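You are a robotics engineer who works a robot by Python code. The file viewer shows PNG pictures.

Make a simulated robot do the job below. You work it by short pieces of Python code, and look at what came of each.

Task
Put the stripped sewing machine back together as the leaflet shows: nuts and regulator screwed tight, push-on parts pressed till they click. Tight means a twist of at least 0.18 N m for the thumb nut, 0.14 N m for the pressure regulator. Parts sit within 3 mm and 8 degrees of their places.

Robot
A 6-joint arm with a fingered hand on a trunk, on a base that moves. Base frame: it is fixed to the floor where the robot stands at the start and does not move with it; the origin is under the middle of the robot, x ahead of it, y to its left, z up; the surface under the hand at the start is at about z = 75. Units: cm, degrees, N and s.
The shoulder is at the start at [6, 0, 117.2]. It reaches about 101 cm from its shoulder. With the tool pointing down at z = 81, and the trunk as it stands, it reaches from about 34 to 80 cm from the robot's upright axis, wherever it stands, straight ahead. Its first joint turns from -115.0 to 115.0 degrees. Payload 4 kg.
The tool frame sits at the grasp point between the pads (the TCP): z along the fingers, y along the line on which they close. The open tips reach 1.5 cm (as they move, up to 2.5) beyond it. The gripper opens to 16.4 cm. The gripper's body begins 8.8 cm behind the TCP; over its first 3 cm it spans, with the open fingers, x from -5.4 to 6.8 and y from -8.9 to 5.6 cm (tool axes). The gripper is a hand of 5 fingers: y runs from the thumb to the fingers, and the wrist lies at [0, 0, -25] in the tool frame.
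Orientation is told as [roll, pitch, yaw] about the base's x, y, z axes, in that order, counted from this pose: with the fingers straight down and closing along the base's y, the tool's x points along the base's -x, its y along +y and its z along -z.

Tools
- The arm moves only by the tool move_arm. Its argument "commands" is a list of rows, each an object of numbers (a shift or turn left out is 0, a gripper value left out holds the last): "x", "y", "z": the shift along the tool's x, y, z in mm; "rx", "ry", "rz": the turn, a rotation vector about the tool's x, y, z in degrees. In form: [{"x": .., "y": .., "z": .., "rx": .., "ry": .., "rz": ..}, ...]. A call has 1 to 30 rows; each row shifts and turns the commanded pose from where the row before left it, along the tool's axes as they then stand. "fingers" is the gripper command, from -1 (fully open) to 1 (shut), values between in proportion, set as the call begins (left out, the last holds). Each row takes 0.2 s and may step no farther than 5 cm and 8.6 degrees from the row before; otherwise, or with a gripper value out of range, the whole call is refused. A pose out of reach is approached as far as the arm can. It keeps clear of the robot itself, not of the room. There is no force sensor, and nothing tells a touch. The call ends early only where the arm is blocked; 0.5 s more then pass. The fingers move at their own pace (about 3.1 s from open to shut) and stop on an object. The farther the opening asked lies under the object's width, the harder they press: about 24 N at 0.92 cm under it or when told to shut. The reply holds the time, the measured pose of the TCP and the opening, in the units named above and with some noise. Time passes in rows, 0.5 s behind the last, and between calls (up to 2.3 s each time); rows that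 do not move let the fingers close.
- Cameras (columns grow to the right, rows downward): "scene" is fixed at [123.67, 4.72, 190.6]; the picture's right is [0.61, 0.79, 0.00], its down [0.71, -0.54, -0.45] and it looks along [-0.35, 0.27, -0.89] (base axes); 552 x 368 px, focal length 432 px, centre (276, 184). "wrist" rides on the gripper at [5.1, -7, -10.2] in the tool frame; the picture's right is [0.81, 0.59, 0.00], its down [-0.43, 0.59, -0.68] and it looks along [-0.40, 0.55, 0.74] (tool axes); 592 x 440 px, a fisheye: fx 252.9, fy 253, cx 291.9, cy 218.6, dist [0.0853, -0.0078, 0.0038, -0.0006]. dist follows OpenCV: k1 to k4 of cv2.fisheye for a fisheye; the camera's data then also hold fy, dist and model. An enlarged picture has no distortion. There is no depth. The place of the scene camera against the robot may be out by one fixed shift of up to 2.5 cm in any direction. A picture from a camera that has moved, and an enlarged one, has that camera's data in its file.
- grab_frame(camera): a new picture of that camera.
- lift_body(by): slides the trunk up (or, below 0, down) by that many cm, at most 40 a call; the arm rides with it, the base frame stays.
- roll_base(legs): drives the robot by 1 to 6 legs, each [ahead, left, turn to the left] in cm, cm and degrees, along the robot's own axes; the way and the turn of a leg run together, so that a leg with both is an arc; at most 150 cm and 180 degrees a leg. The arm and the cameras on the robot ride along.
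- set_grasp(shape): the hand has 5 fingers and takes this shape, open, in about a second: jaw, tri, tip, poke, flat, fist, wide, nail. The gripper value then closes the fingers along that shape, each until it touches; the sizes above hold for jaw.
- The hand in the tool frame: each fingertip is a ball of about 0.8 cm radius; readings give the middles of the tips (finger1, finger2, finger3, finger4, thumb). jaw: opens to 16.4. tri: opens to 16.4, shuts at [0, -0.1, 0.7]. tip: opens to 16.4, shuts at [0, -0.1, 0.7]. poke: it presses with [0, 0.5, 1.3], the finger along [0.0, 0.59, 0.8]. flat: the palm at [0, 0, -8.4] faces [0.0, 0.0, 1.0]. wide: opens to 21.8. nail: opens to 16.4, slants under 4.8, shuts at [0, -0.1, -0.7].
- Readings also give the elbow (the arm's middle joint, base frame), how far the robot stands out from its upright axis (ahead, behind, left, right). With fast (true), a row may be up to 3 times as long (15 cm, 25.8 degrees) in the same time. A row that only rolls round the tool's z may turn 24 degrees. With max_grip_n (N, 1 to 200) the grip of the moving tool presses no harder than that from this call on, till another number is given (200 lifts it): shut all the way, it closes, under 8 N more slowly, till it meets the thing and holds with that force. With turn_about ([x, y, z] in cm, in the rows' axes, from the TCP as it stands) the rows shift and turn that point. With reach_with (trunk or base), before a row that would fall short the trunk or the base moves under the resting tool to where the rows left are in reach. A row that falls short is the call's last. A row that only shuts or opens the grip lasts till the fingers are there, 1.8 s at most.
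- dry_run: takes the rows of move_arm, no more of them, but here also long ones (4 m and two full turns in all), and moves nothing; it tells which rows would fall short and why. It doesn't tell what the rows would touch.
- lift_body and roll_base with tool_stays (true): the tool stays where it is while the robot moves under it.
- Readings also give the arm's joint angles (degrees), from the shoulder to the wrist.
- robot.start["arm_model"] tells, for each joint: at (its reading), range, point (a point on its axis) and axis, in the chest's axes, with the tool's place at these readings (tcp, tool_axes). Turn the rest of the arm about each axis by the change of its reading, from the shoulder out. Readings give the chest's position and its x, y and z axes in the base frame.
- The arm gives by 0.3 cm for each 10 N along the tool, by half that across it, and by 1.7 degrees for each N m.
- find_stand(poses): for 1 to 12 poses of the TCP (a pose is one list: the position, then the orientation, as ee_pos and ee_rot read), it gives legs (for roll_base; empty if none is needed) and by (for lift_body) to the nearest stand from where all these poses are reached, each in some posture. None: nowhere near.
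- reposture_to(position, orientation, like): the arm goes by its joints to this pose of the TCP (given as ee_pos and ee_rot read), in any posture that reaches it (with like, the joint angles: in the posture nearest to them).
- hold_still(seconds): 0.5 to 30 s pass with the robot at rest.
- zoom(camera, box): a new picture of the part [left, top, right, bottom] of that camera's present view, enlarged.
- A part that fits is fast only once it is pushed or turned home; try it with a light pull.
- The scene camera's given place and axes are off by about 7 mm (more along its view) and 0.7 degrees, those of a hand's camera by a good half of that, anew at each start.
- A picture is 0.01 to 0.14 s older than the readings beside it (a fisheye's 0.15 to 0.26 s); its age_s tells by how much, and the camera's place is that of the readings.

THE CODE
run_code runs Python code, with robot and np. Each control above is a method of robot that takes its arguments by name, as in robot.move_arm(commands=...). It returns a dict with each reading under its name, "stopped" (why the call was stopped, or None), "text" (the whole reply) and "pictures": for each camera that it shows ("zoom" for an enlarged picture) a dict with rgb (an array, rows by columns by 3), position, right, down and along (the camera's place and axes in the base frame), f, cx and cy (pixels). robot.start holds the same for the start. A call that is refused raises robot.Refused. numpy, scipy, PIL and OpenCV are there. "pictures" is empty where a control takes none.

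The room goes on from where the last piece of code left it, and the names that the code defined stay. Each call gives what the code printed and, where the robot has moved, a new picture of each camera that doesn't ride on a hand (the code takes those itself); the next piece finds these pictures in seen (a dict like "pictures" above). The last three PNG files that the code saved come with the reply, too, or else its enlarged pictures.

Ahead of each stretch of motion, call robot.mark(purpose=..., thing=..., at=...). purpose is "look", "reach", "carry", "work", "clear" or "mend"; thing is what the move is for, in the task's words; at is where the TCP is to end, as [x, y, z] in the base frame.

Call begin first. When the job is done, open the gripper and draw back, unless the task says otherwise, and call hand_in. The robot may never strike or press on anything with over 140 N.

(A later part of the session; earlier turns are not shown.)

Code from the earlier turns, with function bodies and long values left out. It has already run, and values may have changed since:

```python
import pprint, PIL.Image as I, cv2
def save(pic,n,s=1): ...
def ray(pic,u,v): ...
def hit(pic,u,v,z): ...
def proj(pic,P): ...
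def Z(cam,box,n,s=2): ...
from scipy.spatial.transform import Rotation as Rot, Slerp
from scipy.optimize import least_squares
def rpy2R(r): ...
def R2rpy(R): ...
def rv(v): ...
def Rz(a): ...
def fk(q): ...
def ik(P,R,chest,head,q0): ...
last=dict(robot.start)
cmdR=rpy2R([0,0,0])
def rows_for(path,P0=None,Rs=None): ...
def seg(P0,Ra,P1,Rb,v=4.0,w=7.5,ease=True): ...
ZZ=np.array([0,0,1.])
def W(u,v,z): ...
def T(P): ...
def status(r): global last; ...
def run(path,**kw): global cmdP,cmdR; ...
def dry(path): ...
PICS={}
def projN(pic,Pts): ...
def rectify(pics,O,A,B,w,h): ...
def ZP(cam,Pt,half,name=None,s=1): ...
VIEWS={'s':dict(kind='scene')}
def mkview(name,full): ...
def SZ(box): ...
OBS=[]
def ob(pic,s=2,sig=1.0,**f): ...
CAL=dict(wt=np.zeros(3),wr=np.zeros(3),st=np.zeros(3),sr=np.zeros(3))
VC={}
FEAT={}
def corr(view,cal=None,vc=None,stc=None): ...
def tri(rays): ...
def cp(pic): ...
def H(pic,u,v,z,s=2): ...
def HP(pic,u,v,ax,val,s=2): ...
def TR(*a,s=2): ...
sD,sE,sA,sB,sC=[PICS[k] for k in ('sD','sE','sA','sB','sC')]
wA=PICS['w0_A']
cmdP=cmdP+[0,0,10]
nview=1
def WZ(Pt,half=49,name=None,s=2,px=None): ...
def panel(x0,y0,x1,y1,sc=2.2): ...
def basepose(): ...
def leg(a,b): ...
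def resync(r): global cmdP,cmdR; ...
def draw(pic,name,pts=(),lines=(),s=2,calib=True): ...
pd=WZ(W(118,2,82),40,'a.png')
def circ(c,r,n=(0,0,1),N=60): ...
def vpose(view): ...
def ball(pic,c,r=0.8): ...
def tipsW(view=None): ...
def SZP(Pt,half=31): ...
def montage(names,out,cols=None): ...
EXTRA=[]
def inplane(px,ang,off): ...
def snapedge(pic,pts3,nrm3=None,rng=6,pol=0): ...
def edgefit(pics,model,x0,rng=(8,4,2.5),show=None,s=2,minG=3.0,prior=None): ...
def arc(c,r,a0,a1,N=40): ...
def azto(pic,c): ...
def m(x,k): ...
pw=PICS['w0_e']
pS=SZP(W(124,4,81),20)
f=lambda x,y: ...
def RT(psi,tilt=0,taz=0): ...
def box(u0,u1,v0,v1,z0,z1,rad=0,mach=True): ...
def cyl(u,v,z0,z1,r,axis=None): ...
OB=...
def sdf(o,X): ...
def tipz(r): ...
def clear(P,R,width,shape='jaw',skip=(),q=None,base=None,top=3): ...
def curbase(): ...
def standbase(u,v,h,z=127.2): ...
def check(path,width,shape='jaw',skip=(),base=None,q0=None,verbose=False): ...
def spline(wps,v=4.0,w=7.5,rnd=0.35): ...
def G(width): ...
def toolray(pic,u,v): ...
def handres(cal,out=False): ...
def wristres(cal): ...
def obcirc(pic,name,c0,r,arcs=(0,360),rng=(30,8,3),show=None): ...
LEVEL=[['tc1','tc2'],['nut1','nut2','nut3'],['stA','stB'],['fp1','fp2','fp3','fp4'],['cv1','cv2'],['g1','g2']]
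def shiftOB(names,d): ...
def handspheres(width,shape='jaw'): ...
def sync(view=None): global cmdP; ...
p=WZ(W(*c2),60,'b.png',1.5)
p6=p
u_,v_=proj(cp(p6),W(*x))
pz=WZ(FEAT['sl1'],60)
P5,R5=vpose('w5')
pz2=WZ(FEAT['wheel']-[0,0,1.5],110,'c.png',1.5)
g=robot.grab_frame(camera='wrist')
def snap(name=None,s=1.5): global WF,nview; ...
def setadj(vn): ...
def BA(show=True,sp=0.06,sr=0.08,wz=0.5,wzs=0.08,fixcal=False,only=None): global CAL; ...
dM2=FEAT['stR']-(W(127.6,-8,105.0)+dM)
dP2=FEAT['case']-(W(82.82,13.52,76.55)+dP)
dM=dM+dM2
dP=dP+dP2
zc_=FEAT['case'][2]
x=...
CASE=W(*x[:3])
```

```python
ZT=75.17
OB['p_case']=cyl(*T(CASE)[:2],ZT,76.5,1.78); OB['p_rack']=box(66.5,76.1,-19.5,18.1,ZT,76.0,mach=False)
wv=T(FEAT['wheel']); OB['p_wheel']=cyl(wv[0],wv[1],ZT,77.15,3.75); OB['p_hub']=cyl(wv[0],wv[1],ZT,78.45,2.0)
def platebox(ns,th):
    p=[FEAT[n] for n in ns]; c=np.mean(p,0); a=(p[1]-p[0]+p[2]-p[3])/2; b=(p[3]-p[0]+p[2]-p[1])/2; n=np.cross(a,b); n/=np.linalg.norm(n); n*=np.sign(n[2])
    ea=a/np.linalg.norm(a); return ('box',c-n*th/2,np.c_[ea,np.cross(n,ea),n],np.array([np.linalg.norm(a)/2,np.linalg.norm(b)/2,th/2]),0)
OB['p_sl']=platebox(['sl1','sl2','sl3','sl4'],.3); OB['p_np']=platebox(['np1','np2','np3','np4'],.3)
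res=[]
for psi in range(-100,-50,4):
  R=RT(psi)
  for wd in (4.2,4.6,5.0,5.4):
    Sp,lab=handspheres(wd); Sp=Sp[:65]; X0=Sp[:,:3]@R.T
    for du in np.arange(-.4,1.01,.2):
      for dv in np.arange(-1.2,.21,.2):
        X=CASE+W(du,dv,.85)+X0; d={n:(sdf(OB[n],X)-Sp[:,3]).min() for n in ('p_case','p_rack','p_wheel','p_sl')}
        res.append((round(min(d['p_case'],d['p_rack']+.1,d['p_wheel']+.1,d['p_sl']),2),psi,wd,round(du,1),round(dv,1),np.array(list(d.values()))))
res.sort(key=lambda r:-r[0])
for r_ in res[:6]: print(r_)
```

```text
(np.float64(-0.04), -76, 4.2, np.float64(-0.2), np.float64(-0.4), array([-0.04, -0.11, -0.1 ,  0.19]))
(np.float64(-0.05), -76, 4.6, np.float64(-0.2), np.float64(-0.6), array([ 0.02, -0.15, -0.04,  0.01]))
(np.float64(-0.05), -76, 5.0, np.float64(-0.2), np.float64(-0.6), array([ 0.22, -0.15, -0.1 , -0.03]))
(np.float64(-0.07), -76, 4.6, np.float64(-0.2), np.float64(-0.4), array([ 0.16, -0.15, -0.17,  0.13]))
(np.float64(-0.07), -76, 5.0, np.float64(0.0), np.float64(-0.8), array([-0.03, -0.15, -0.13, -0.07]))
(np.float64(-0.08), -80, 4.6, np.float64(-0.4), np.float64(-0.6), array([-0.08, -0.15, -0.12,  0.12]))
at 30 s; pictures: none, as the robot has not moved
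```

```python
ch,hd=curbase()
for dz in (0,-8,-14):
    print('trunk',dz)
    for n,P,R in [('case',W(79.4,17.2,77.4),RT(-77,4,-45)),('case0',W(79.4,17.2,77.4),RT(-77)),('bob',W(74.2,21.6,77.2),RT(-77)),('well',W(127.4,2,82.6),RT(54,4,90)),('over',W(105,5,110),RT(0)),('overwell',W(127.4,4,108),RT(54,4,90)),('nutB',W(121.4,-8.3,110),RT(-60))]:
        q,e=ik(P,R,ch+[0,0,dz],hd,last['joint angles']); print('  ',n,np.round(q),round(e,2),clear(P,R,4,q=q,base=(ch+[0,0,dz],hd),skip=['p_case','p_bob','bed']))
```

```text
trunk 0
   case [ 17.  58.   0. 121. -54.   4.  25.] 0.0 [(-0.2, 'p_wheel', 'f5'), (0.2, 'p_rack', 'tip4'), (0.6, 'p_sl', 'f4')]
   case0 [ 19.  58.   0. 123.  14.  -0. -45.] 0.0 [(-0.3, 'p_wheel', 'f5'), (0.1, 'p_rack', 'tip4'), (0.5, 'p_sl', 'f4')]
   bob [ 30.  58.   0. 125.   2.  -3. -44.] 0.0 [(-0.2, 'p_wheel', 'f1'), (0.1, 'p_rack', 'f3'), (0.5, 'table', 'tip1')]
   well [ -37.   65.    0.   80.   -5.   32. -102.] 0.0 [(0.4, 'head', 'palm'), (2.1, 'foot', 'f5'), (2.9, 'arm', 'cam')]
   over [-17.  20.   0. 112.  -0.  48. -72.] 0.0 [(8.1, 'pillar', 'f4'), (8.6, 'tray', 'f4'), (9.0, 'arm', 'f4')]
   overwell [ -39.   35.    0.   91.   -3.   50. -103.] 0.0 [(6.0, 'head', 'f4'), (7.1, 'tray', 'f5'), (7.4, 'arm', 'f5')]
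   nutB [-27.  47.   0.  68.  -0.  65.  -2.] 0.0 [(3.0, 'stB', 'tip4'), (4.1, 'tray', 'tip3'), (5.2, 'stR', 'tip2')]
trunk -8
   case [ 17.  44.   0. 129. -21.  10.  -8.] 0.0 [(-0.2, 'p_wheel', 'f5'), (0.2, 'p_rack', 'tip4'), (0.6, 'p_sl', 'f4')]
   case0 [ 19.  44.   0. 130.  -1.   6. -30.] 0.0 [(-0.3, 'p_wheel', 'f5'), (0.1, 'p_rack', 'tip4'), (0.5, 'p_sl', 'f4')]
   bob [ 30.  43.   0. 133.  -2.   4. -41.] 0.0 [(-0.2, 'p_wheel', 'f1'), (0.1, 'p_rack', 'f3'), (0.5, 'table', 'tip1')]
   well [ -37.   55.    0.   85.   -4.   36. -103.] 0.0 [(0.4, 'head', 'palm'), (2.1, 'foot', 'f5'), (2.9, 'arm', 'cam')]
   over [-17.  13.   0. 109.  -0.  58. -72.] 0.0 [(8.1, 'pillar', 'f4'), (8.6, 'tray', 'f4'), (9.0, 'arm', 'f4')]
   overwell [ -39.   29.    0.   88.   -3.   59. -103.] 0.0 [(6.0, 'head', 'f4'), (7.1, 'tray', 'f5'), (7.4, 'arm', 'f5')]
   nutB [-27.  43.   0.  63.  -0.  74.  -2.] 0.0 [(3.0, 'stB', 'tip4'), (4.1, 'tray', 'tip3'), (5.2, 'stR', 'tip2')]
trunk -14
   case [ 17.  33.   0. 132. -13.  16. -17.] 0.0 [(-0.2, 'p_wheel', 'f5'), (0.2, 'p_rack', 'tip4'), (0.6, 'p_sl', 'f4')]
   case0 [ 19.  33.   0. 134.  -0.  13. -31.] 0.0 [(-0.3, 'p_wheel', 'f5'), (0.1, 'p_rack', 'tip4'), (0.5, 'p_sl', 'f4')]
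   bob [ 30.  32.   0. 137.  -1.  11. -42.] 0.0 [(-0.2, 'p_wheel', 'f1'), (0.1, 'p_rack', 'f3'), (0.5, 'table', 'tip1')]
   well [ -37.   48.    0.   88.   -4.   41. -103.] 0.0 [(0.4, 'head', 'palm'), (2.1, 'foot', 'f5'), (2.9, 'arm', 'cam')]
   over [-17.   9.   0. 104.  -0.  67. -72.] 0.0 [(8.1, 'pillar', 'f4'), (8.6, 'tray', 'f4'), (9.0, 'arm', 'f4')]
   overwell [ -39.   26.    0.   84.   -3.   67. -104.] 0.0 [(6.0, 'head', 'f4'), (7.1, 'tray', 'f5'), (7.4, 'arm', 'f5')]
   nutB [-27.  41.   0.  58.  -0.  81.  -2.] 0.06 [(3.0, 'stB', 'tip4'), (4.1, 'tray', 'tip3'), (5.2, 'stR', 'tip2')]
at 30 s; pictures: none, as the robot has not moved
```

```python
r=robot.lift_body(by=-10,tool_stays=True); status(r); sync('w6')
Rg=RT(-77,4,-45); tipc=CASE+W(-.05,-.25,.22); Pg=tipc-Rg@np.array([0,0,.7])
path=spline([(Pg+[0,0,2.0],Rg)],v=2.5); check(path,4.3)
r=run(path,fingers=G(4.3))
w=snap(); p=WZ(CASE,70); draw(p,'a.png',lines=[arc(CASE,1.44,0,360),arc(tipc-[0,0,.22],1.44,0,360)],s=1.5)
```

```text
t 32.5 stop None T [82.94 13.59 79.78] err(uvz) [0.02 0.1  0.18] rot [-0.2, 0.0, -122.4] rerr [ 0.11  0.17 -0.  ] w 5.35 q [12.6, 37.1, 0.0, 128.7, -0.4, 14.2, -47.4]
sync [-0.02  0.04  0.09]
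ikerr 0.00 q end [ 17.  37.   0. 131. -15.  14. -14.] j6 [14. 14.] maxstep 9.0 [(1.0, 'p_wheel', 'tip1'), (1.6, 'p_case', 'tip5'), (1.7, 'p_hub', 'f5'), (2.1, 'p_rack', 'tip4')]
t 34.0 stop None T [79.49 17.02 79.27] err(uvz) [ 0.07 -0.08 -0.15] rot [-3.1, -2.0, -145.5] rerr [-0.17 -0.26 -0.15] w 4.28 q [16.9, 37.0, 0.0, 131.3, -13.9, 13.9, -15.5]
at 34 s; pictures: scene, a.png
```

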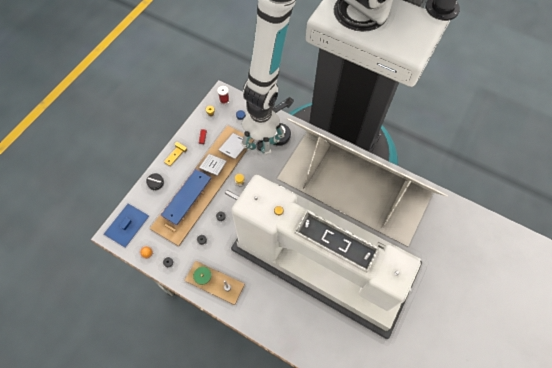

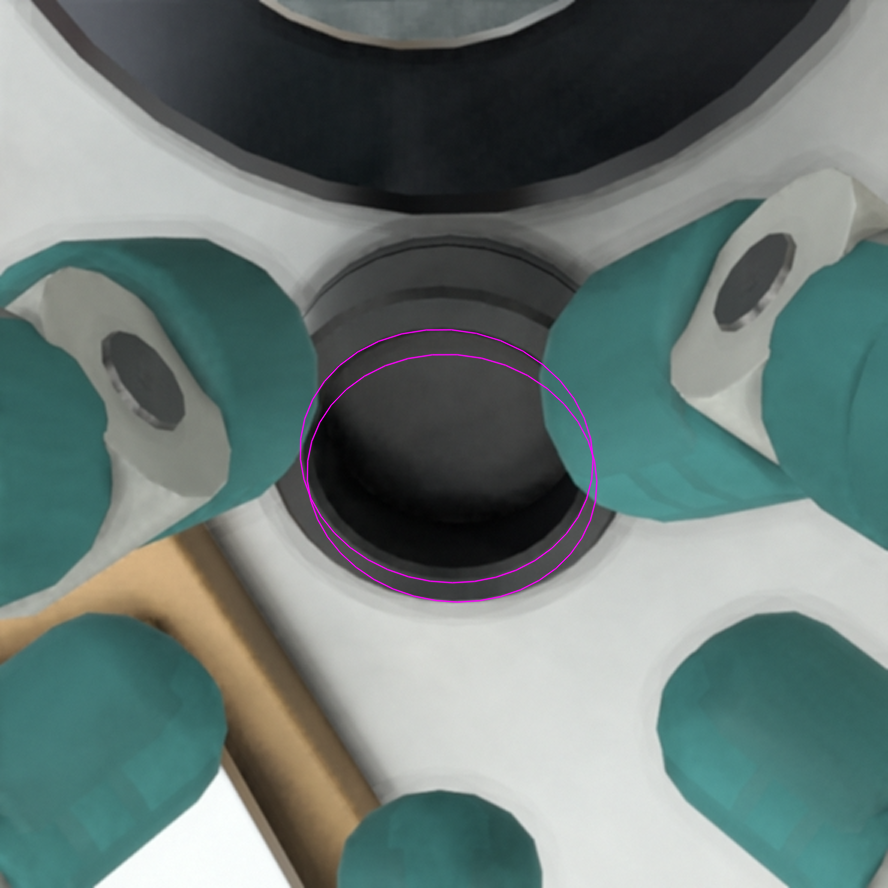

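```python
sync()
robot.mark(purpose='reach',thing='bobbin case',at=list(map(float,Pg)))
r=run(spline([(Pg,Rg)],v=.8)); print(r['fingertips'])
def hold(n=1): return [(cmdP.copy(),cmdR.copy())]*n
r=run(hold(),fingers=1,max_grip_n=8); print(r['fingertips'])
w=snap(); p=WZ(CASE,80); draw(p,'a.png',lines=[arc(tipc-[0,0,.22],1.44,0,360)],s=1.5)
```

```text
sync [ 0.01 -0.03 -0.1 ]
t 35.2 stop None T [79.59 17.1  77.55] err(uvz) [ 0.18 -0.    0.13] rot [-3.1, -2.0, -145.4] rerr [-0.17 -0.26 -0.05] w 4.28 q [16.9, 40.2, 0.0, 130.2, -16.4, 11.8, -13.0]
[[2.79, -0.94, 0.6], [1.7, 2.26, 0.6], [-1.64, 2.29, 0.52], [-2.7, -0.93, 0.62], [-0.01, -3.03, 0.67]]
t 36.5 stop None T [79.43 17.09 77.59] err(uvz) [ 0.02 -0.01  0.17] rot [-3.2, -2.1, -145.3] rerr [-0.15 -0.13  0.04] w 1.78 q [16.9, 40.0, 0.0, 130.3, -16.4, 12.0, -13.0]
[[1.89, -0.66, 0.59], [1.18, 1.64, 0.64], [-1.13, 1.54, 0.73], [-1.81, -0.42, 0.78], [0.09, -1.64, 0.73]]
at 36 s; pictures: scene, a.png
```

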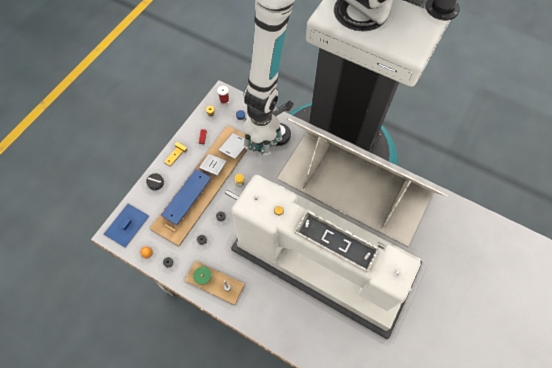

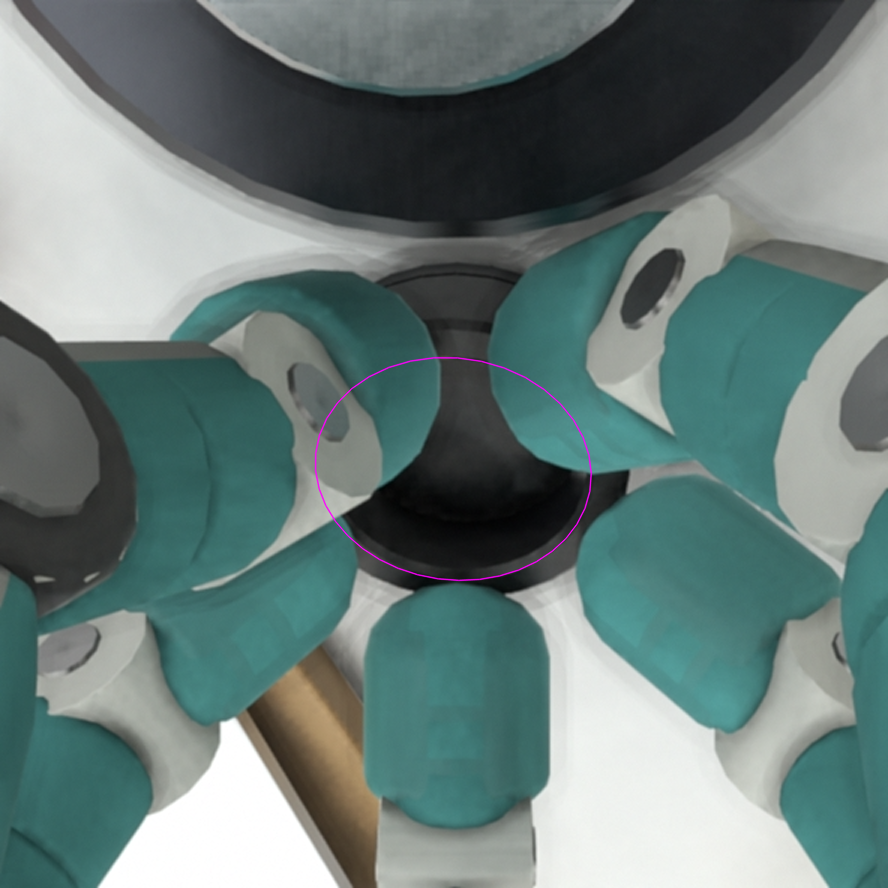

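```python
pbefore=p
r=run(spline([(cmdP+[0,0,1.0],cmdR)],v=1)); print(r['fingertips'])
w=snap(); p=WZ(None,80,px=proj(cp(PICS[pbefore['view']+'_full']),CASE)); draw(p,'a.png',lines=[arc(CASE,1.44,0,360)],s=1.5)
```

```text
t 37.1 stop None T [79.58 17.01 78.48] err(uvz) [ 0.17 -0.09  0.06] rot [-3.2, -2.0, -145.3] rerr [-0.09 -0.21  0.04] w 1.87 q [16.9, 38.4, 0.0, 130.9, -15.0, 12.9, -14.5]
[[1.92, -0.58, 0.71], [1.15, 1.66, 0.71], [-1.13, 1.54, 0.73], [-1.81, -0.42, 0.78], [0.09, -1.64, 0.73]]
at 37 s; pictures: scene, a.png
```

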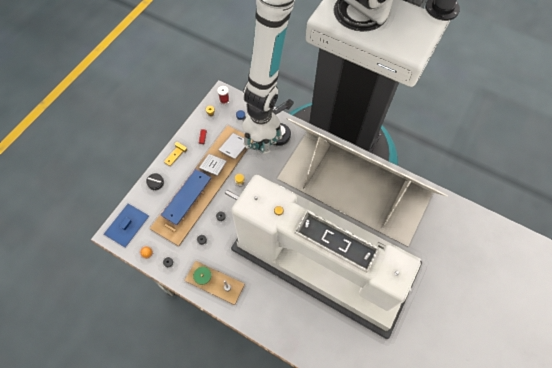

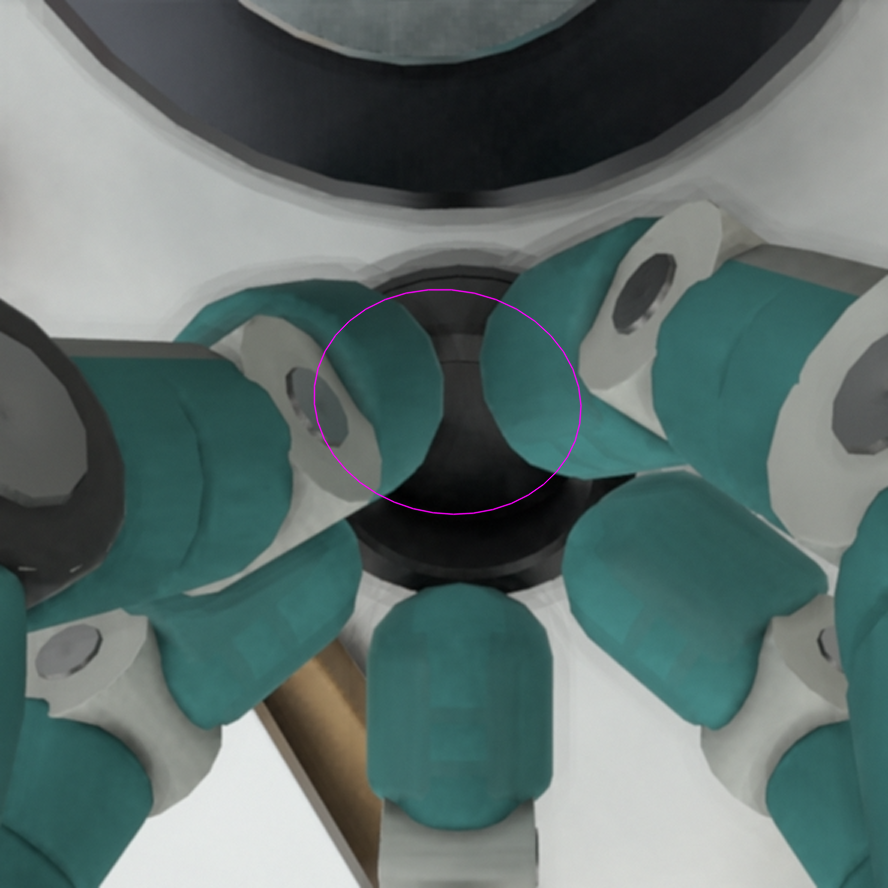

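```python
tp=tipsW(); draw(p,'a.png',lines=[ball(p,t) for t in tp]+[arc(tipc+[0,0,1-.22],1.44,0,360),arc(tipc+[0,0,1-.22],1.78,0,360),arc(tipc+[0,0,1-.22-1.33],1.78,0,360)],s=2)
ps=SZP(CASE+[0,0,1],14); draw(ps,'b.png',lines=[ball(ps,t) for t in tp]+[arc(tipc+[0,0,1-.22],1.78,0,360),arc(tipc+[0,0,1-.22-1.33],1.78,0,360)],s=2)
```

```text
at 37 s; pictures: a.png, b.png
```

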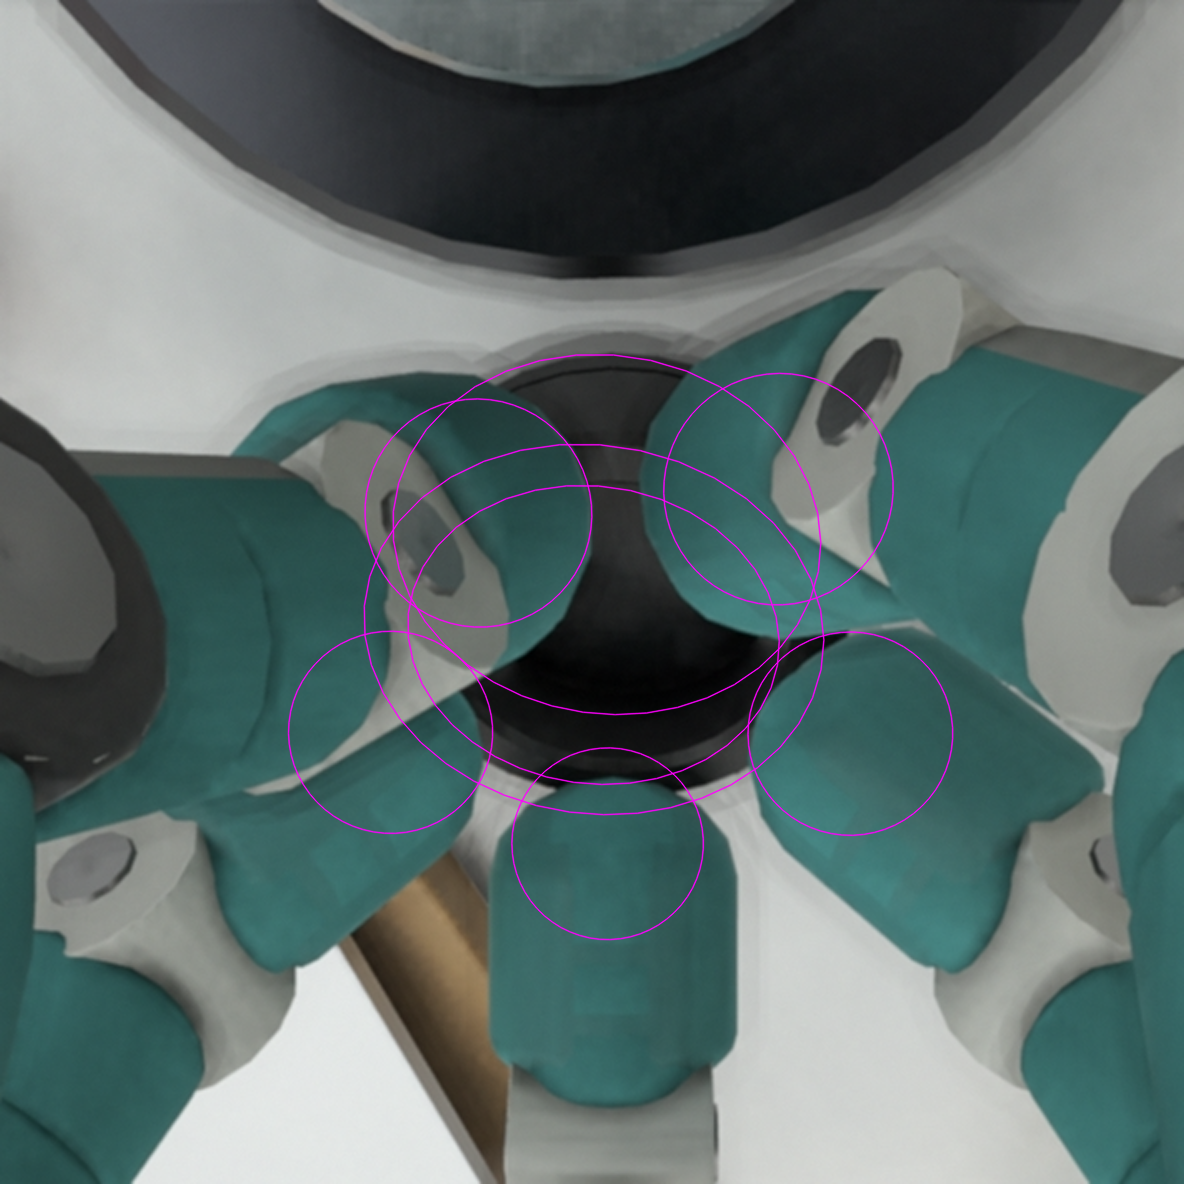

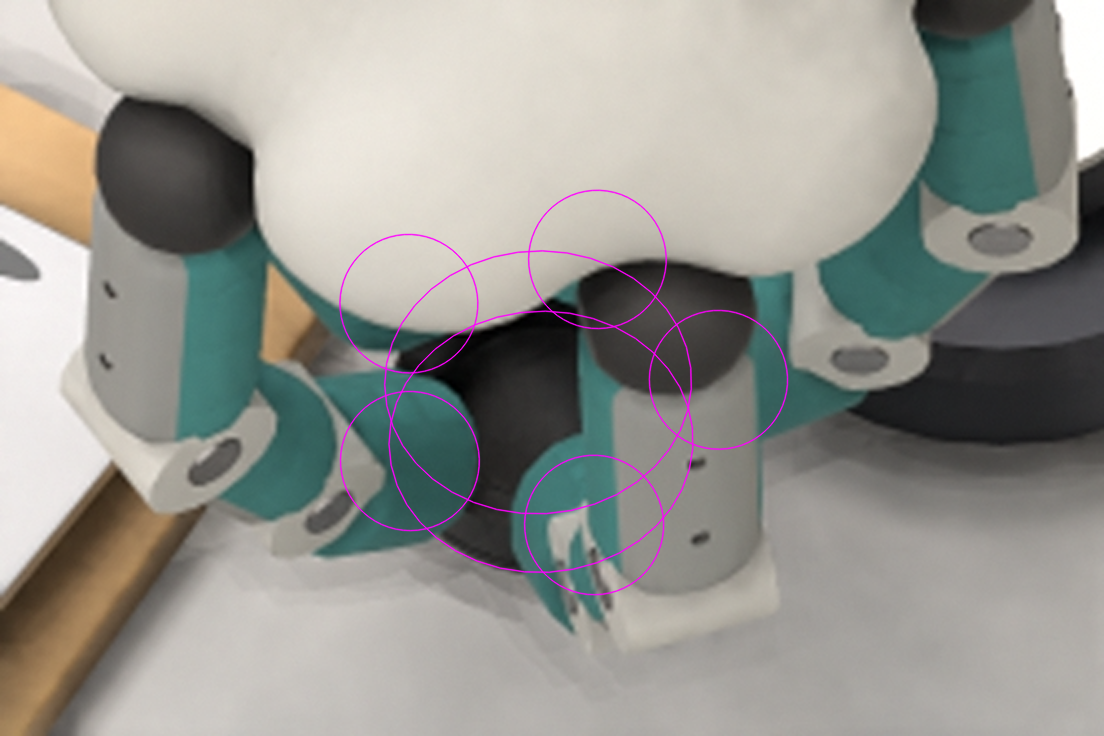

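```python
def reBA(show=False,**k):
    global dM,dP,ZT
    BA(show,wz=0.95,wzs=.08,**k)
    dM2=FEAT['stR']-(W(127.6,-8,105.0)+dM); dP2=FEAT['case']-(W(82.82,13.52,76.55)+dP); dM=dM+dM2; dP=dP+dP2
    shiftOB([n for n in OB if n.startswith('p_') or n=='table'],dP2); shiftOB([n for n in OB if not(n.startswith('p_') or n=='table')],dM2); ZT=FEAT['tc1'][2]
reBA(['case','stR','tc1']); sync()
OB.pop('p_case')
ob(pw,s=1,sig=1.5,wl1=(102+820/5,355+620/5),gst=(102+613/5,355+415/5),gpin=(102+708/5,355+214/5)); ob(pS,wl1=(520,249)); ob(pd,gst=(572,544),gpin=(383,597))
reBA(['wl1','gst','gpin'])
wl=T(FEAT['wl1']); WELL=W(wl[0]+4.1,wl[1]-3.0,wl[2]-1.8); print('ring guess',T(WELL))
Rw=RT(54,4,90)
path=spline([(W(79.8,14.5,85),RT(-50,3,-45)),(W(82,7,91),RT(40,0,0)),(W(100,6.2,91),RT(50,2,90)),(W(122,6.0,89.5),Rw),(WELL+W(-1.5,2.0,8.5),Rw)],w=8.3)
print(len(path)); check(path,2.2,verbose=True)
```

```text
cost 28.6 cal [ 0.02  0.3   0.98  0.1   0.1  -0.18  0.8   1.5  -0.42 -0.09 -0.61 -0.19] sd wt [0.04 0.07 0.08] last view [0. 0. 0. 0. 0. 0.]
case [82.78 13.55 76.12] w1:0.3 w0:0.3 s:0.0 w4:0.0
stR [128.03  -8.23 104.2 ] s:0.1 w1:0.3 w2:0.4
tc1 [53.34 32.09 74.78] s:0.0 w0:0.1
sync [ 0.13 -0.03  0.08]
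cost 28.8 cal [ 0.02  0.31  0.98  0.1   0.11 -0.18  0.8   1.47 -0.41 -0.08 -0.61 -0.2 ] sd wt [0.04 0.07 0.08] last view [0. 0. 0. 0. 0. 0.]
gpin [115.07   1.99  81.38] w0:0.3 w3:0.1
gst [117.98   1.99  82.44] w0:0.2 w3:0.1
wl1 [123.05   5.3   80.97] w0:0.0 s:0.0
ring guess [127.15   2.3   79.17]
26
[79.58 16.68 79.48] [ 16.  37.   0. 131. -14.  14. -19.] 0.0 [(2.0, 'p_wheel', 'f1'), (2.5, 'p_hub', 'f1')]
[79.66 15.9  81.45] [ 16.  34.   0. 131. -11.  17. -30.] 0.0 [(3.9, 'p_wheel', 'tip1'), (4.1, 'p_hub', 'f1')]
[79.74 15.13 83.36] [ 16.  31.   0. 130.  -9.  20. -40.] 0.0 [(4.3, 'leaf', 'palm'), (5.8, 'p_hub', 'f1')]
[79.87 14.4  84.75] [ 15.  29.   0. 130.  -7.  22. -49.] 0.0 [(4.2, 'leaf', 'palm'), (7.1, 'p_sl', 'tip4')]
[80.04 13.69 85.62] [ 15.  28.   0. 129.  -6.  24. -58.] 0.0 [(4.1, 'leaf', 'palm'), (7.9, 'p_sl', 'tip4')]
[80.24 13.01 86.19] [ 15.  28.   0. 129.  -6.  25. -66.] 0.0 [(4.0, 'leaf', 'palm'), (8.4, 'p_sl', 'tip4')]
[80.44 12.33 86.74] [ 14.  28.   0. 128.  -5.  25. -75.] 0.0 [(4.0, 'leaf', 'palm'), (8.7, 'p_ten', 'f3')]
[80.64 11.65 87.28] [ 14.  27.   0. 127.  -5.  26. -83.] 0.0 [(3.9, 'leaf', 'palm'), (8.9, 'p_ten', 'tip4')]
[80.84 10.97 87.82] [ 13.  27.   0. 126.  -4.  27. -92.] 0.0 [(3.9, 'leaf', 'palm'), (8.9, 'p_ten', 'tip4')]
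[81.03 10.29 88.37] [  13.   27.    0.  125.   -3.   28. -100.] 0.0 [(3.9, 'leaf', 'palm'), (9.1, 'p_ten', 'tip4')]
[81.23  9.61 88.91] [  13.   26.    0.  124.   -3.   29. -109.] 0.0 [(3.8, 'leaf', 'palm'), (9.4, 'p_ten', 'tip4')]
[81.43  8.93 89.45] [  13.   26.    0.  123.   -2.   31. -117.] 0.0 [(3.9, 'leaf', 'palm'), (9.7, 'p_ten', 'tip4')]
[81.63  8.25 90.  ] [  12.   26.    0.  122.   -1.   32. -125.] 0.0 [(4.1, 'leaf', 'palm'), (9.5, 'pillar', 'palm')]
[82.19  7.57 90.53] [  12.   26.    0.  121.   -1.   33. -133.] 0.0 [(4.1, 'leaf', 'palm'), (8.3, 'pillar', 'f4')]
[85.09  6.94 90.93] [   8.   25.    0.  121.   -0.   33. -138.] 0.0 [(2.7, 'leaf', 'palm'), (5.4, 'pillar', 'f4')]
[89.01  6.69 91.  ] [   3.   25.    0.  122.   -0.   32. -136.] 0.0 [(1.6, 'leaf', 'f2'), (3.7, 'pillar', 'f4')]
[92.94  6.51 91.  ] [  -2.   25.    0.  122.   -0.   32. -133.] 0.0 [(1.7, 'leaf', 'f2'), (3.6, 'pillar', 'f4')]
[96.87  6.35 90.98] [  -7.   26.    0.  121.   -1.   32. -129.] 0.0 [(1.9, 'leaf', 'f2'), (3.5, 'gusA4', 'f2')]
[100.8    6.23  90.87] [ -12.   26.    0.  120.   -1.   32. -126.] 0.0 [(2.0, 'leaf', 'palm'), (3.9, 'pillar', 'f4')]
[104.73   6.16  90.67] [ -17.   28.    0.  118.   -2.   32. -122.] 0.0 [(2.0, 'leaf', 'palm'), (3.8, 'pillar', 'f5')]
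[108.66   6.12  90.41] [ -22.   29.    0.  116.   -2.   33. -117.] 0.0 [(2.0, 'leaf', 'palm'), (4.9, 'pillar', 'cam')]
[112.58   6.09  90.14] [ -26.   31.    0.  113.   -3.   33. -113.] 0.0 [(2.1, 'leaf', 'palm'), (5.2, 'pillar', 'cam')]
[116.5    6.05  89.87] [ -30.   34.    0.  109.   -3.   34. -109.] 0.0 [(2.1, 'leaf', 'palm'), (5.3, 'head', 'f4')]
[120.43   6.    89.59] [ -34.   36.    0.  105.   -4.   36. -106.] 0.0 [(2.2, 'leaf', 'palm'), (3.9, 'head', 'f4')]
[124.02   5.06  88.49] [ -36.   41.    0.   99.   -4.   38. -104.] 0.0 [(2.9, 'head', 'f4'), (3.5, 'leaf', 'palm')]
[125.65   4.3   87.67] [ -37.   44.    0.   95.   -4.   39. -103.] 0.0 [(2.1, 'head', 'f4'), (3.9, 'foot', 'f4')]
ikerr 0.00 q end [ -37.   44.    0.   95.   -4.   39. -103.] j6 [14. 39.] maxstep 11.0 [(1.6, 'leaf', 'f2'), (2.0, 'p_wheel', 'f1'), (2.1, 'head', 'f4'), (2.5, 'p_hub', 'f1')]
at 37 s; pictures: none, as the robot has not moved
```

```python
path=spline([(W(79.8,14.5,85),RT(-50,3,-45)),(W(82,6.2,91),RT(40,0,0)),(W(100,5.4,91),RT(50,2,90)),(W(122,5.4,89.5),Rw),(WELL+W(-.5,1.4,8.0),Rw)],w=8.3)
check(path,2.2)
robot.mark(purpose='carry',thing='bobbin case',at=list(map(float,WELL+[0,0,2.8])))
r=run(path); print(r['fingertips'])
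w=snap('a.png',1.5); p=WZ(WELL+[0,0,1],75); draw(p,'b.png',list(FEAT),lines=[arc(WELL,1.83,0,360),arc(WELL,2.2,0,360)],s=2)
```

```text
ikerr 0.00 q end [ -38.   45.    0.   92.   -4.   39. -103.] j6 [14. 39.] maxstep 11.0 [(1.5, 'head', 'f4'), (2.0, 'p_wheel', 'f1'), (2.4, 'leaf', 'f2'), (2.5, 'p_hub', 'f1')]
t 42.7 stop None T [126.67   3.78  87.21] err(uvz) [0.02 0.07 0.04] rot [-3.3, -2.2, -14.8] rerr [-0.02  0.16 -0.47] w 1.86 q [-37.5, 44.8, 0.0, 93.0, -4.1, 39.2, -102.2]
[[1.92, -0.58, 0.71], [1.09, 1.6, 0.69], [-1.13, 1.54, 0.73], [-1.81, -0.42, 0.78], [0.09, -1.64, 0.73]]
at 43 s; pictures: scene, a.png, b.png
```

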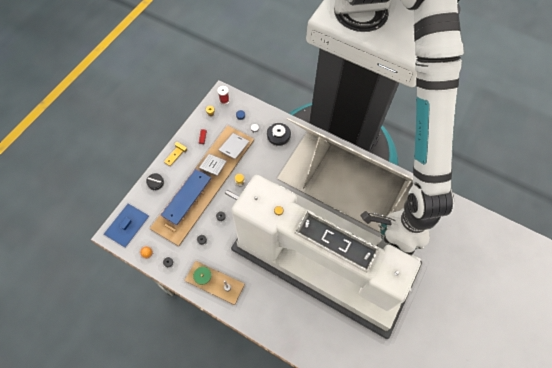

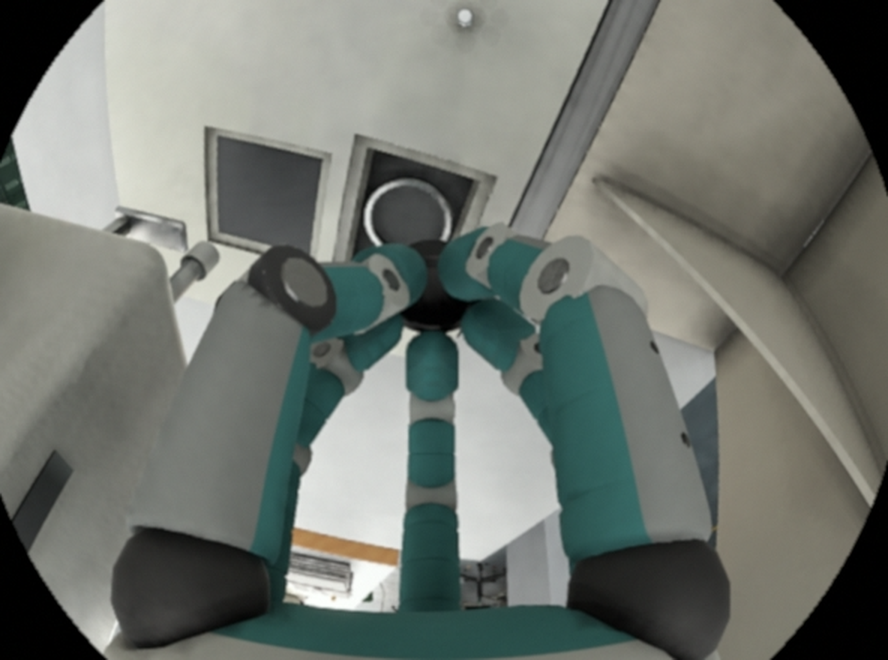

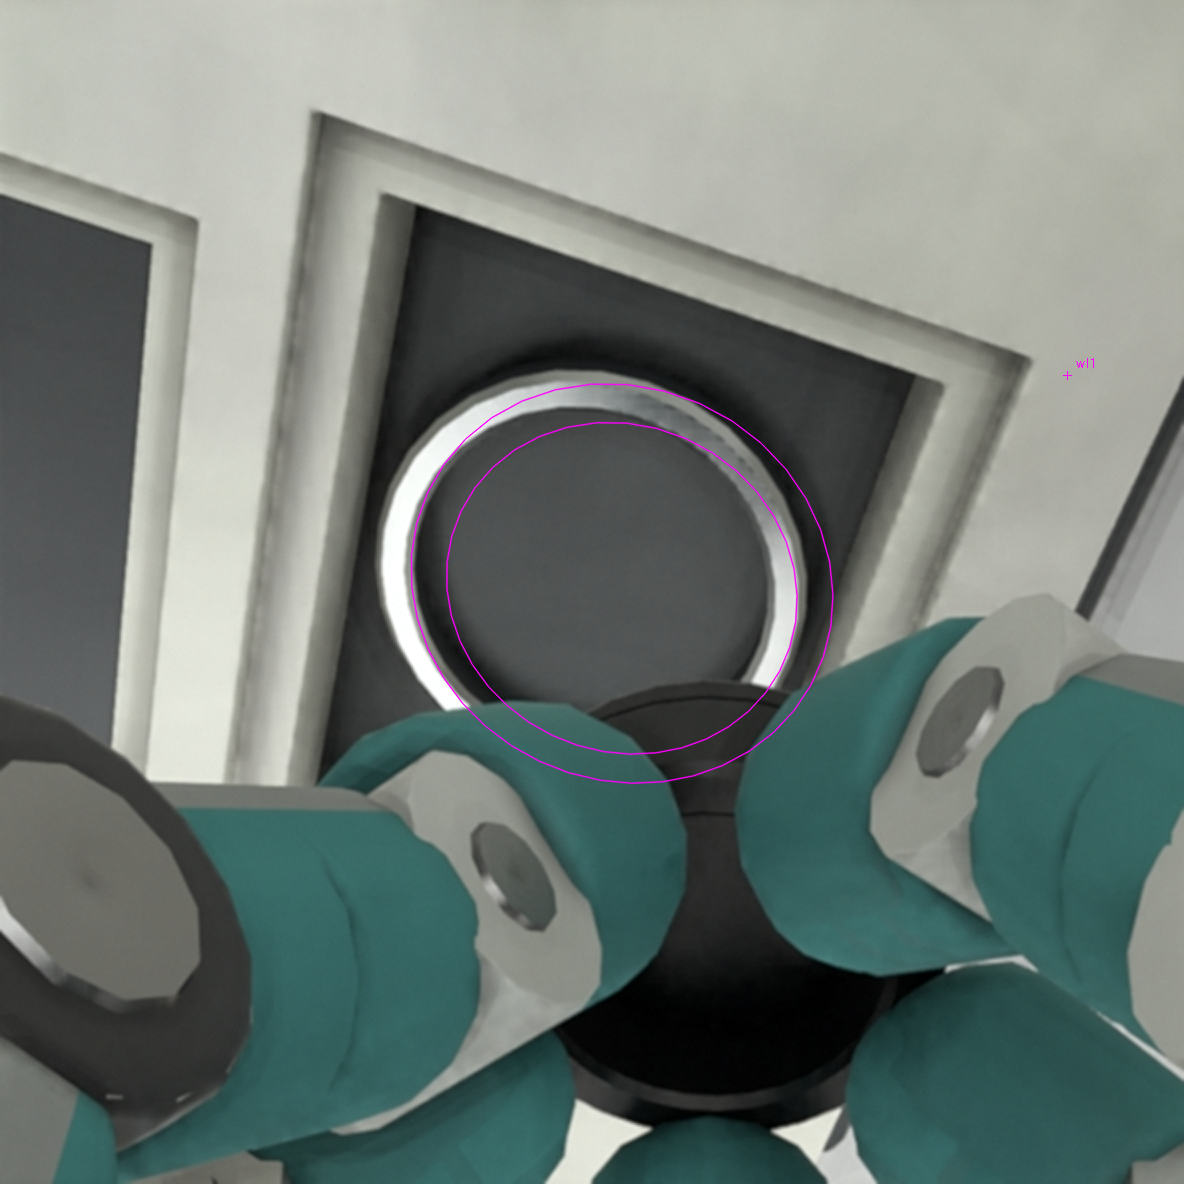

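```python
p10=p
ob(p10,wl1=(1032,358),wl2=(313,109),wl1i=(944,383),wl2i=(383,192)); ob(pw,s=1,sig=1.5,wl2=(102+323/5,355+462/5)); ob(pS,wl1i=(534,306))
pg=WZ(FEAT['gst'],40); draw(pg,'t0.png',list(FEAT),s=1)
pn=WZ(W(127,-5,81),70); draw(pn,'b.png',list(FEAT),s=2)
ph=WZ(None,52,px=(289,192)); im=ph['rgb'].astype(float); I.fromarray((255*(im/255)**.55).astype(np.uint8)).resize((1184,1184),I.LANCZOS).save('c.png')
montage(['t0.png'],'a.png')
```

```text
at 43 s; pictures: b.png, c.png, a.png
```

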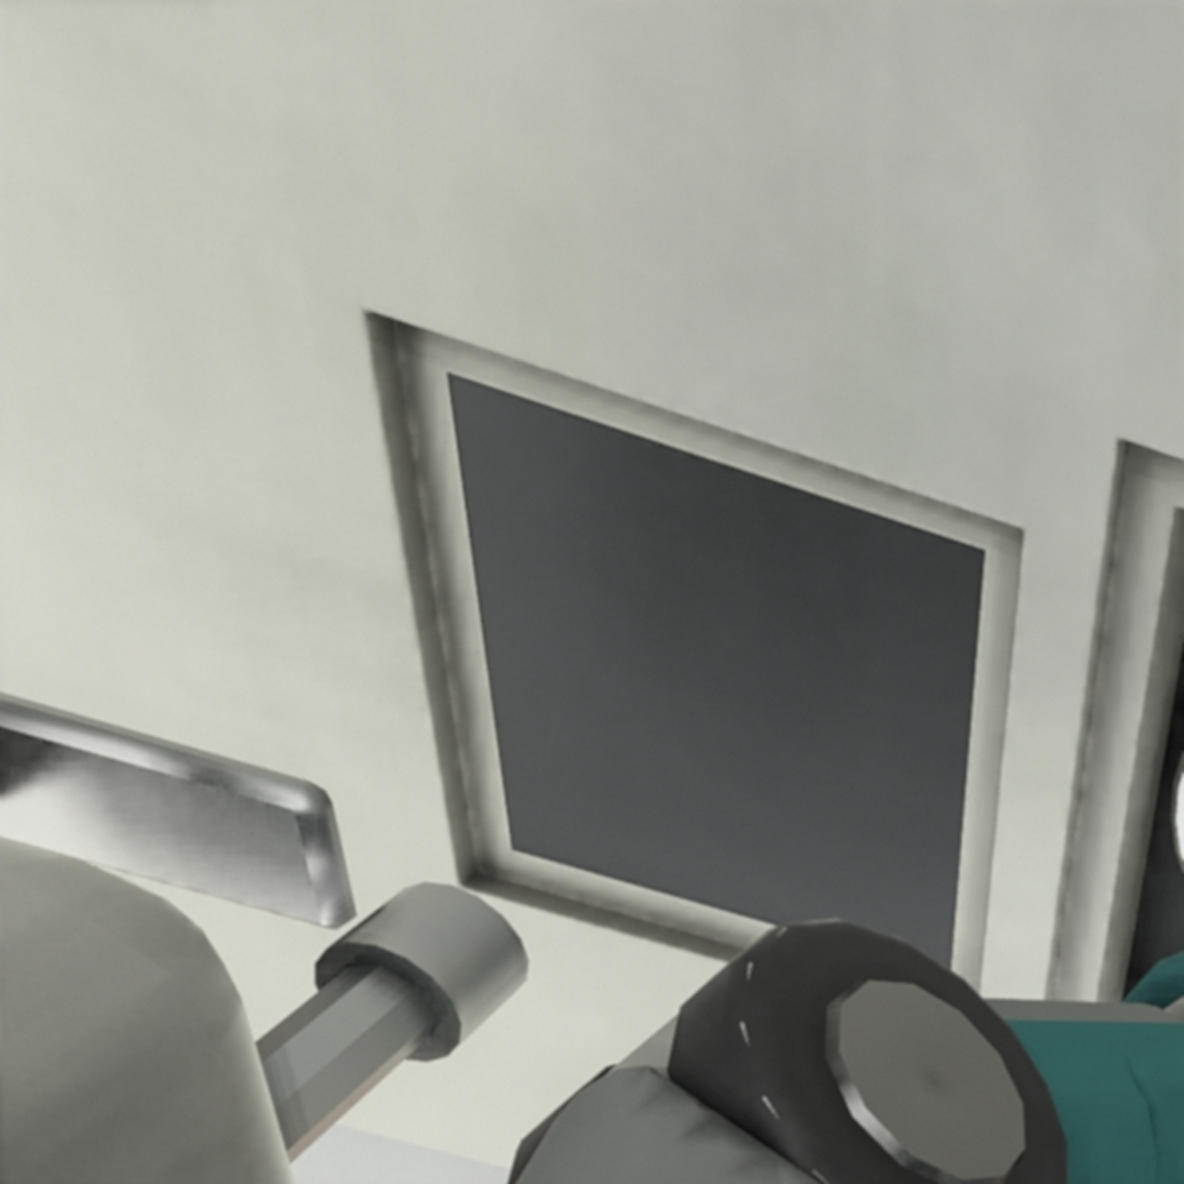

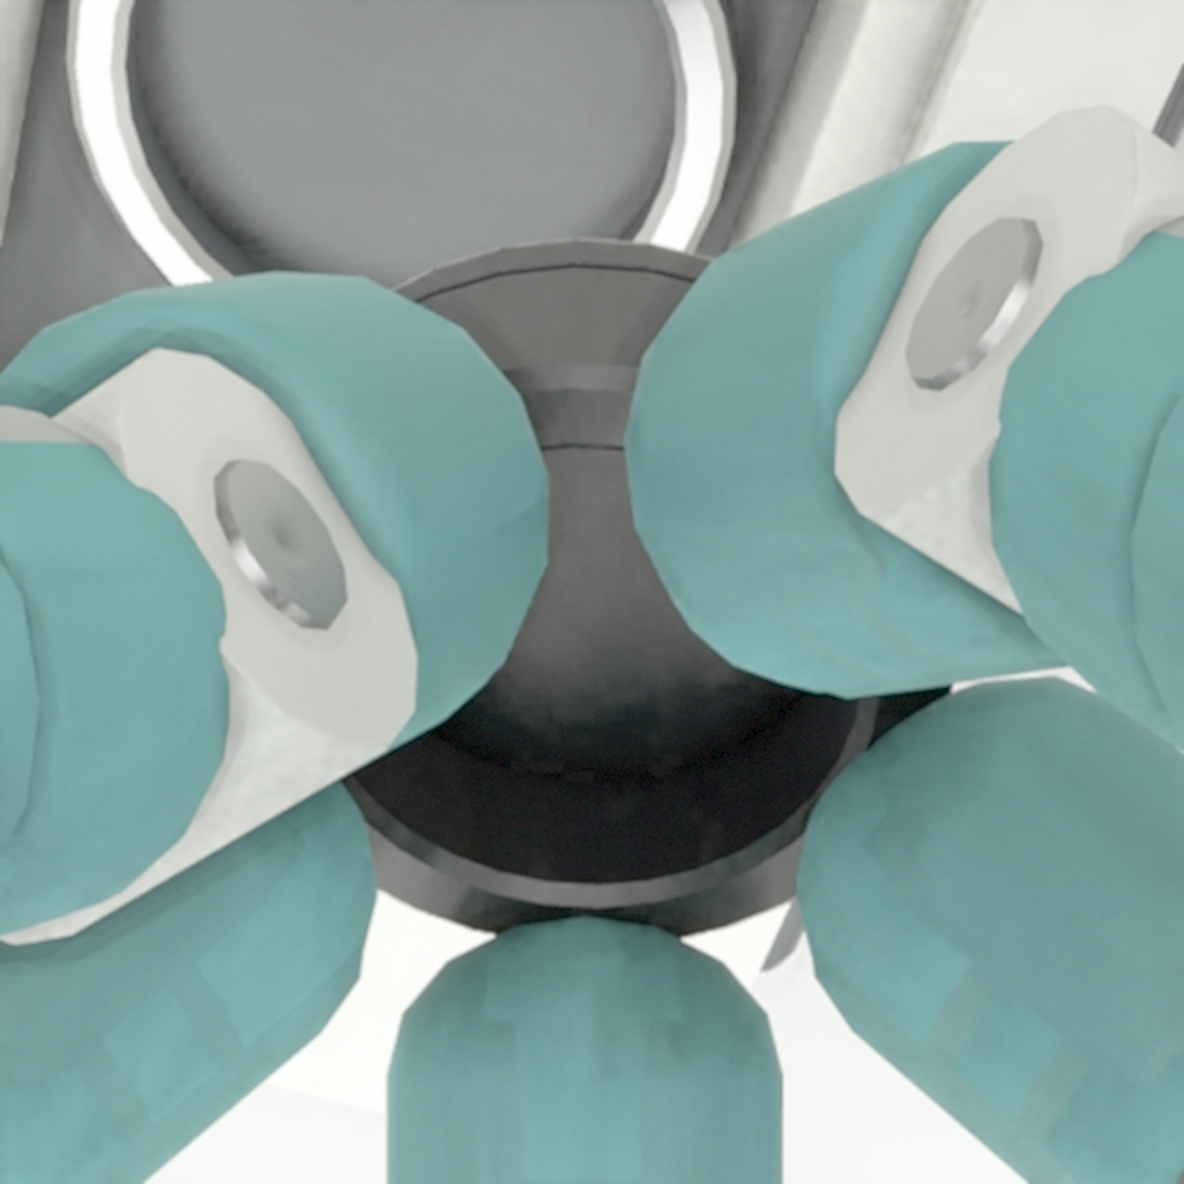

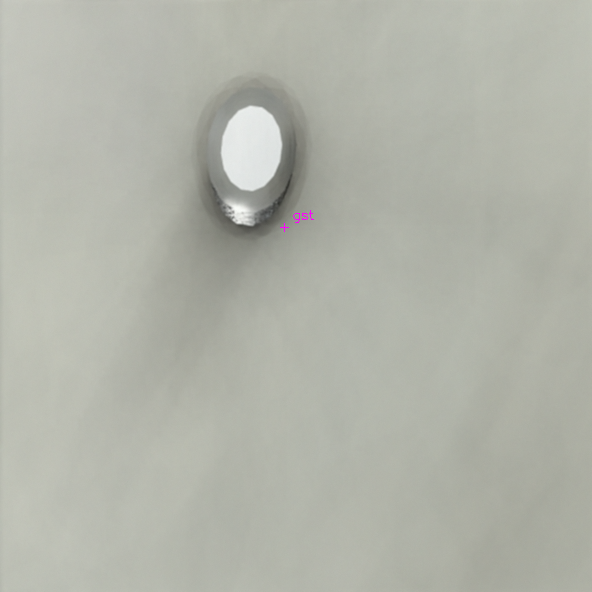

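```python
ob(pg,s=1,gst=(252,148)); ob(pn,nr1=(1025,530),nr2=(364,309),nr3=(458,884),nd1=(985,550),nd2=(448,373),nd3=(513,850),wl2=(1118,438))
LEVEL.append(['wl1','wl2','nr1','nr2','nr3'])
reBA(['wl1','wl2','wl1i','gst']); sync()
def cres(pic,c,n,r,pts,s=2):
    """distance (cm) of the clicked points from a circle, measured across the line of sight"""
    p=cp(pic); q=np.c_[projN(p,circ(c,r,n,240))]*s; out=[]; sc=np.linalg.norm(c-p['position'])/p['f']/s
    for P_ in pts:
        d=np.linalg.norm(q-P_,axis=1); k=d[:-1].argmin(); t=q[k+1]-q[k-1 if k else -2]; nn=np.array([-t[1],t[0]])/np.linalg.norm(t); out.append((np.array(P_)-q[k])@nn*sc)
    return out
pa4=PICS['w4_a']; zc_=FEAT['case'][2]
def f(x):
    c=W(x[0],x[1],zc_); k=lambda r,dz,pts: cres(pa4,c-[0,0,dz],ZZ,r,pts,1.5)
    return k(x[2],0,[(490,329),(490,641),(328,480),(655,480)])+k(x[2]-x[3],x[3],[(490,628),(340,490),(643,490)])+k(x[4]-x[5],0,[(490,293),(490,674)])+k(x[4],x[5],[(490,280),(284,480),(698,480)])+k(x[4],x[6],[(490,231)])+k(x[4],x[7],[(490,240)])
s_=least_squares(f,[82.8,13.5,1.42,.1,1.8,.1,1.3,1.1]); print(s_.x,abs(s_.fun).max()); CP=s_.x
Pt,Rt=vpose(WF['view'])
def f(x,show=False):
    c=x[:3]; n=np.array([x[3],x[4],1]); n/=np.linalg.norm(n); r1,c1,R_,c2,h,h1=CP[2:]
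    k=lambda r,dz,pts: cres(ph,c-n*dz,n,r,pts)
    return k(r1,0,[(590,446),(590,908),(440,868),(700,886),(872,722)])+k(r1-c1,c1,[(590,884),(440,850),(700,863),(856,715)])+k(R_-c2,0,[(580,388),(400,897),(470,925),(720,930),(785,903)])+k(R_,c2,[(580,363),(952,688)])+k(R_,h,[(580,238),(420,274),(700,255)])+k(R_,h1,[(580,265),(420,298),(690,281)])+list(x[3:5]*.1)
s_=least_squares(f,list(Pt+Rt@[0,0,1.45])+[0,0],loss='soft_l1',f_scale=.01); x=s_.x; print(np.round(s_.fun*10,2)); n=np.array([x[3],x[4],1]); n/=np.linalg.norm(n)
print('case top in tool',Rt.T@(x[:3]-Pt),'tilt uv',np.degrees(T(n)[:2]),'bottom',T(x[:3]-n*CP[6])); heldB=Rt.T@(x[:3]-n*CP[6]-Pt)
zb=FEAT['wl1'][2]
print('well',[H(p10,*q,zb) for q in [(1032,358),(313,109)]],'recess',[H(pn,*q,zb) for q in [(1025,530),(364,309),(458,884)]])
for zr in (1.6,1.8,2.0):
    x=edgefit([p10],lambda x,k:[arc(W(x[0],x[1],zb-zr),x[2],60,300,60),arc(W(x[0],x[1],zb-zr),x[3],60,300,60)],list(H(p10,592,565,zb-zr)[:2])+[1.9,2.2],rng=(6,3),show='a.png')
```

```text
cost 31.8 cal [ 0.02  0.39  0.97  0.08  0.05  0.02  0.68  1.22 -0.29 -0.11 -0.64 -0.43] sd wt [0.04 0.04 0.07] last view [-0.03  0.04 -0.    0.02  0.01  0.  ]
gst [117.76   1.77  82.69] w0:0.2 w3:0.6 w10:0.0
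wl1 [123.07   5.06  81.02] w0:0.2 s:0.1 w10:0.0
wl1i [123.61   4.5   80.69] w10:0.0 s:0.1
wl2 [123.15  -1.04  80.99] w10:0.0 w0:0.0 w10:0.1
sync [ 0.01  0.04 -0.  ]
[82.83 13.38  1.42  0.1   1.8   0.07  1.21  0.99] 0.016100549412358077
[ 0.02  0.19 -0.02 -0.14  0.    0.28  0.48  0.06  0.27 -0.05 -0.12 -0.16 -0.02 -0.08  0.17 -0.04  0.1   0.1   0.02 -0.13 -0.04 -0.27 -0.    0.04]
case top in tool [-0.01  0.1   1.55] tilt uv [0.59 2.2 ] bottom [126.71   3.67  84.41]
well [array([123.07,   5.06,  81.02]), array([123.14,  -1.03,  81.02])] recess [array([124.25,  -1.8 ,  81.02]), array([124.32,  -7.94,  81.02]), array([130.42,  -7.88,  81.02])]
fit [126.8    2.05   1.91   2.17] n 76 inl 41 med 0.92
fit [126.9    2.04   1.94   2.13] n 76 inl 42 med 0.79
fit [126.99   2.03   1.95   2.15] n 74 inl 41 med 0.73
at 43 s; pictures: a.png
```

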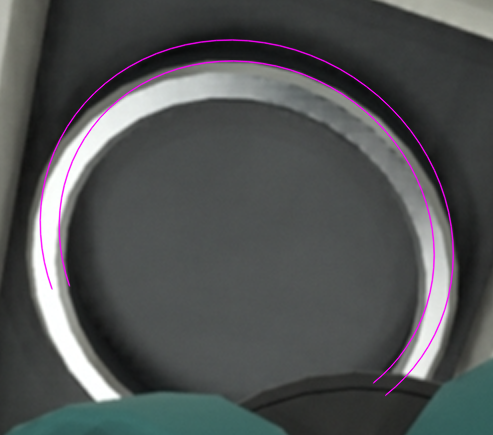

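```python
g=lambda x,y:(102+x/5,355+y/5)
def f(x):
    c=W(*x[:3])
    return cres(p10,c,ZZ,x[3],[(406,560),(590,407),(776,590),(467,706),(754,683),(470,438),(720,465)])+cres(p10,c,ZZ,x[4],[(384,555),(590,382),(801,590),(447,708),(783,685)])+list(.4*np.array(cres(pw,c,ZZ,(x[3]+x[4])/2,[g(390,550),g(712,628),g(580,683),g(470,648),g(430,515)],1)))
s_=least_squares(f,[127.2,2,79.2,1.9,2.2],loss='soft_l1',f_scale=.02); print(s_.x,np.round(s_.fun*10,2)); RING=W(*s_.x[:3])
print('floor',HP(p10,416,206,1,T(FEAT['wl2'])[1]+.57), H(p10,383,192,zb-.33))
draw(p10,'a.png',lines=[arc(RING,s_.x[3],0,360),arc(RING,s_.x[4],0,360)],s=1.5)
```

```text
[127.3    2.08  79.12   1.95   2.18] [-0.   -0.04 -0.24  0.22  0.04  0.19 -0.01 -0.04  0.03  0.03 -0.14  0.54 -0.01 -0.35 -0.1  -0.27 -0.37]
floor [124.36  -0.47  78.54] [123.66  -0.45  80.69]
at 43 s; pictures: a.png
```

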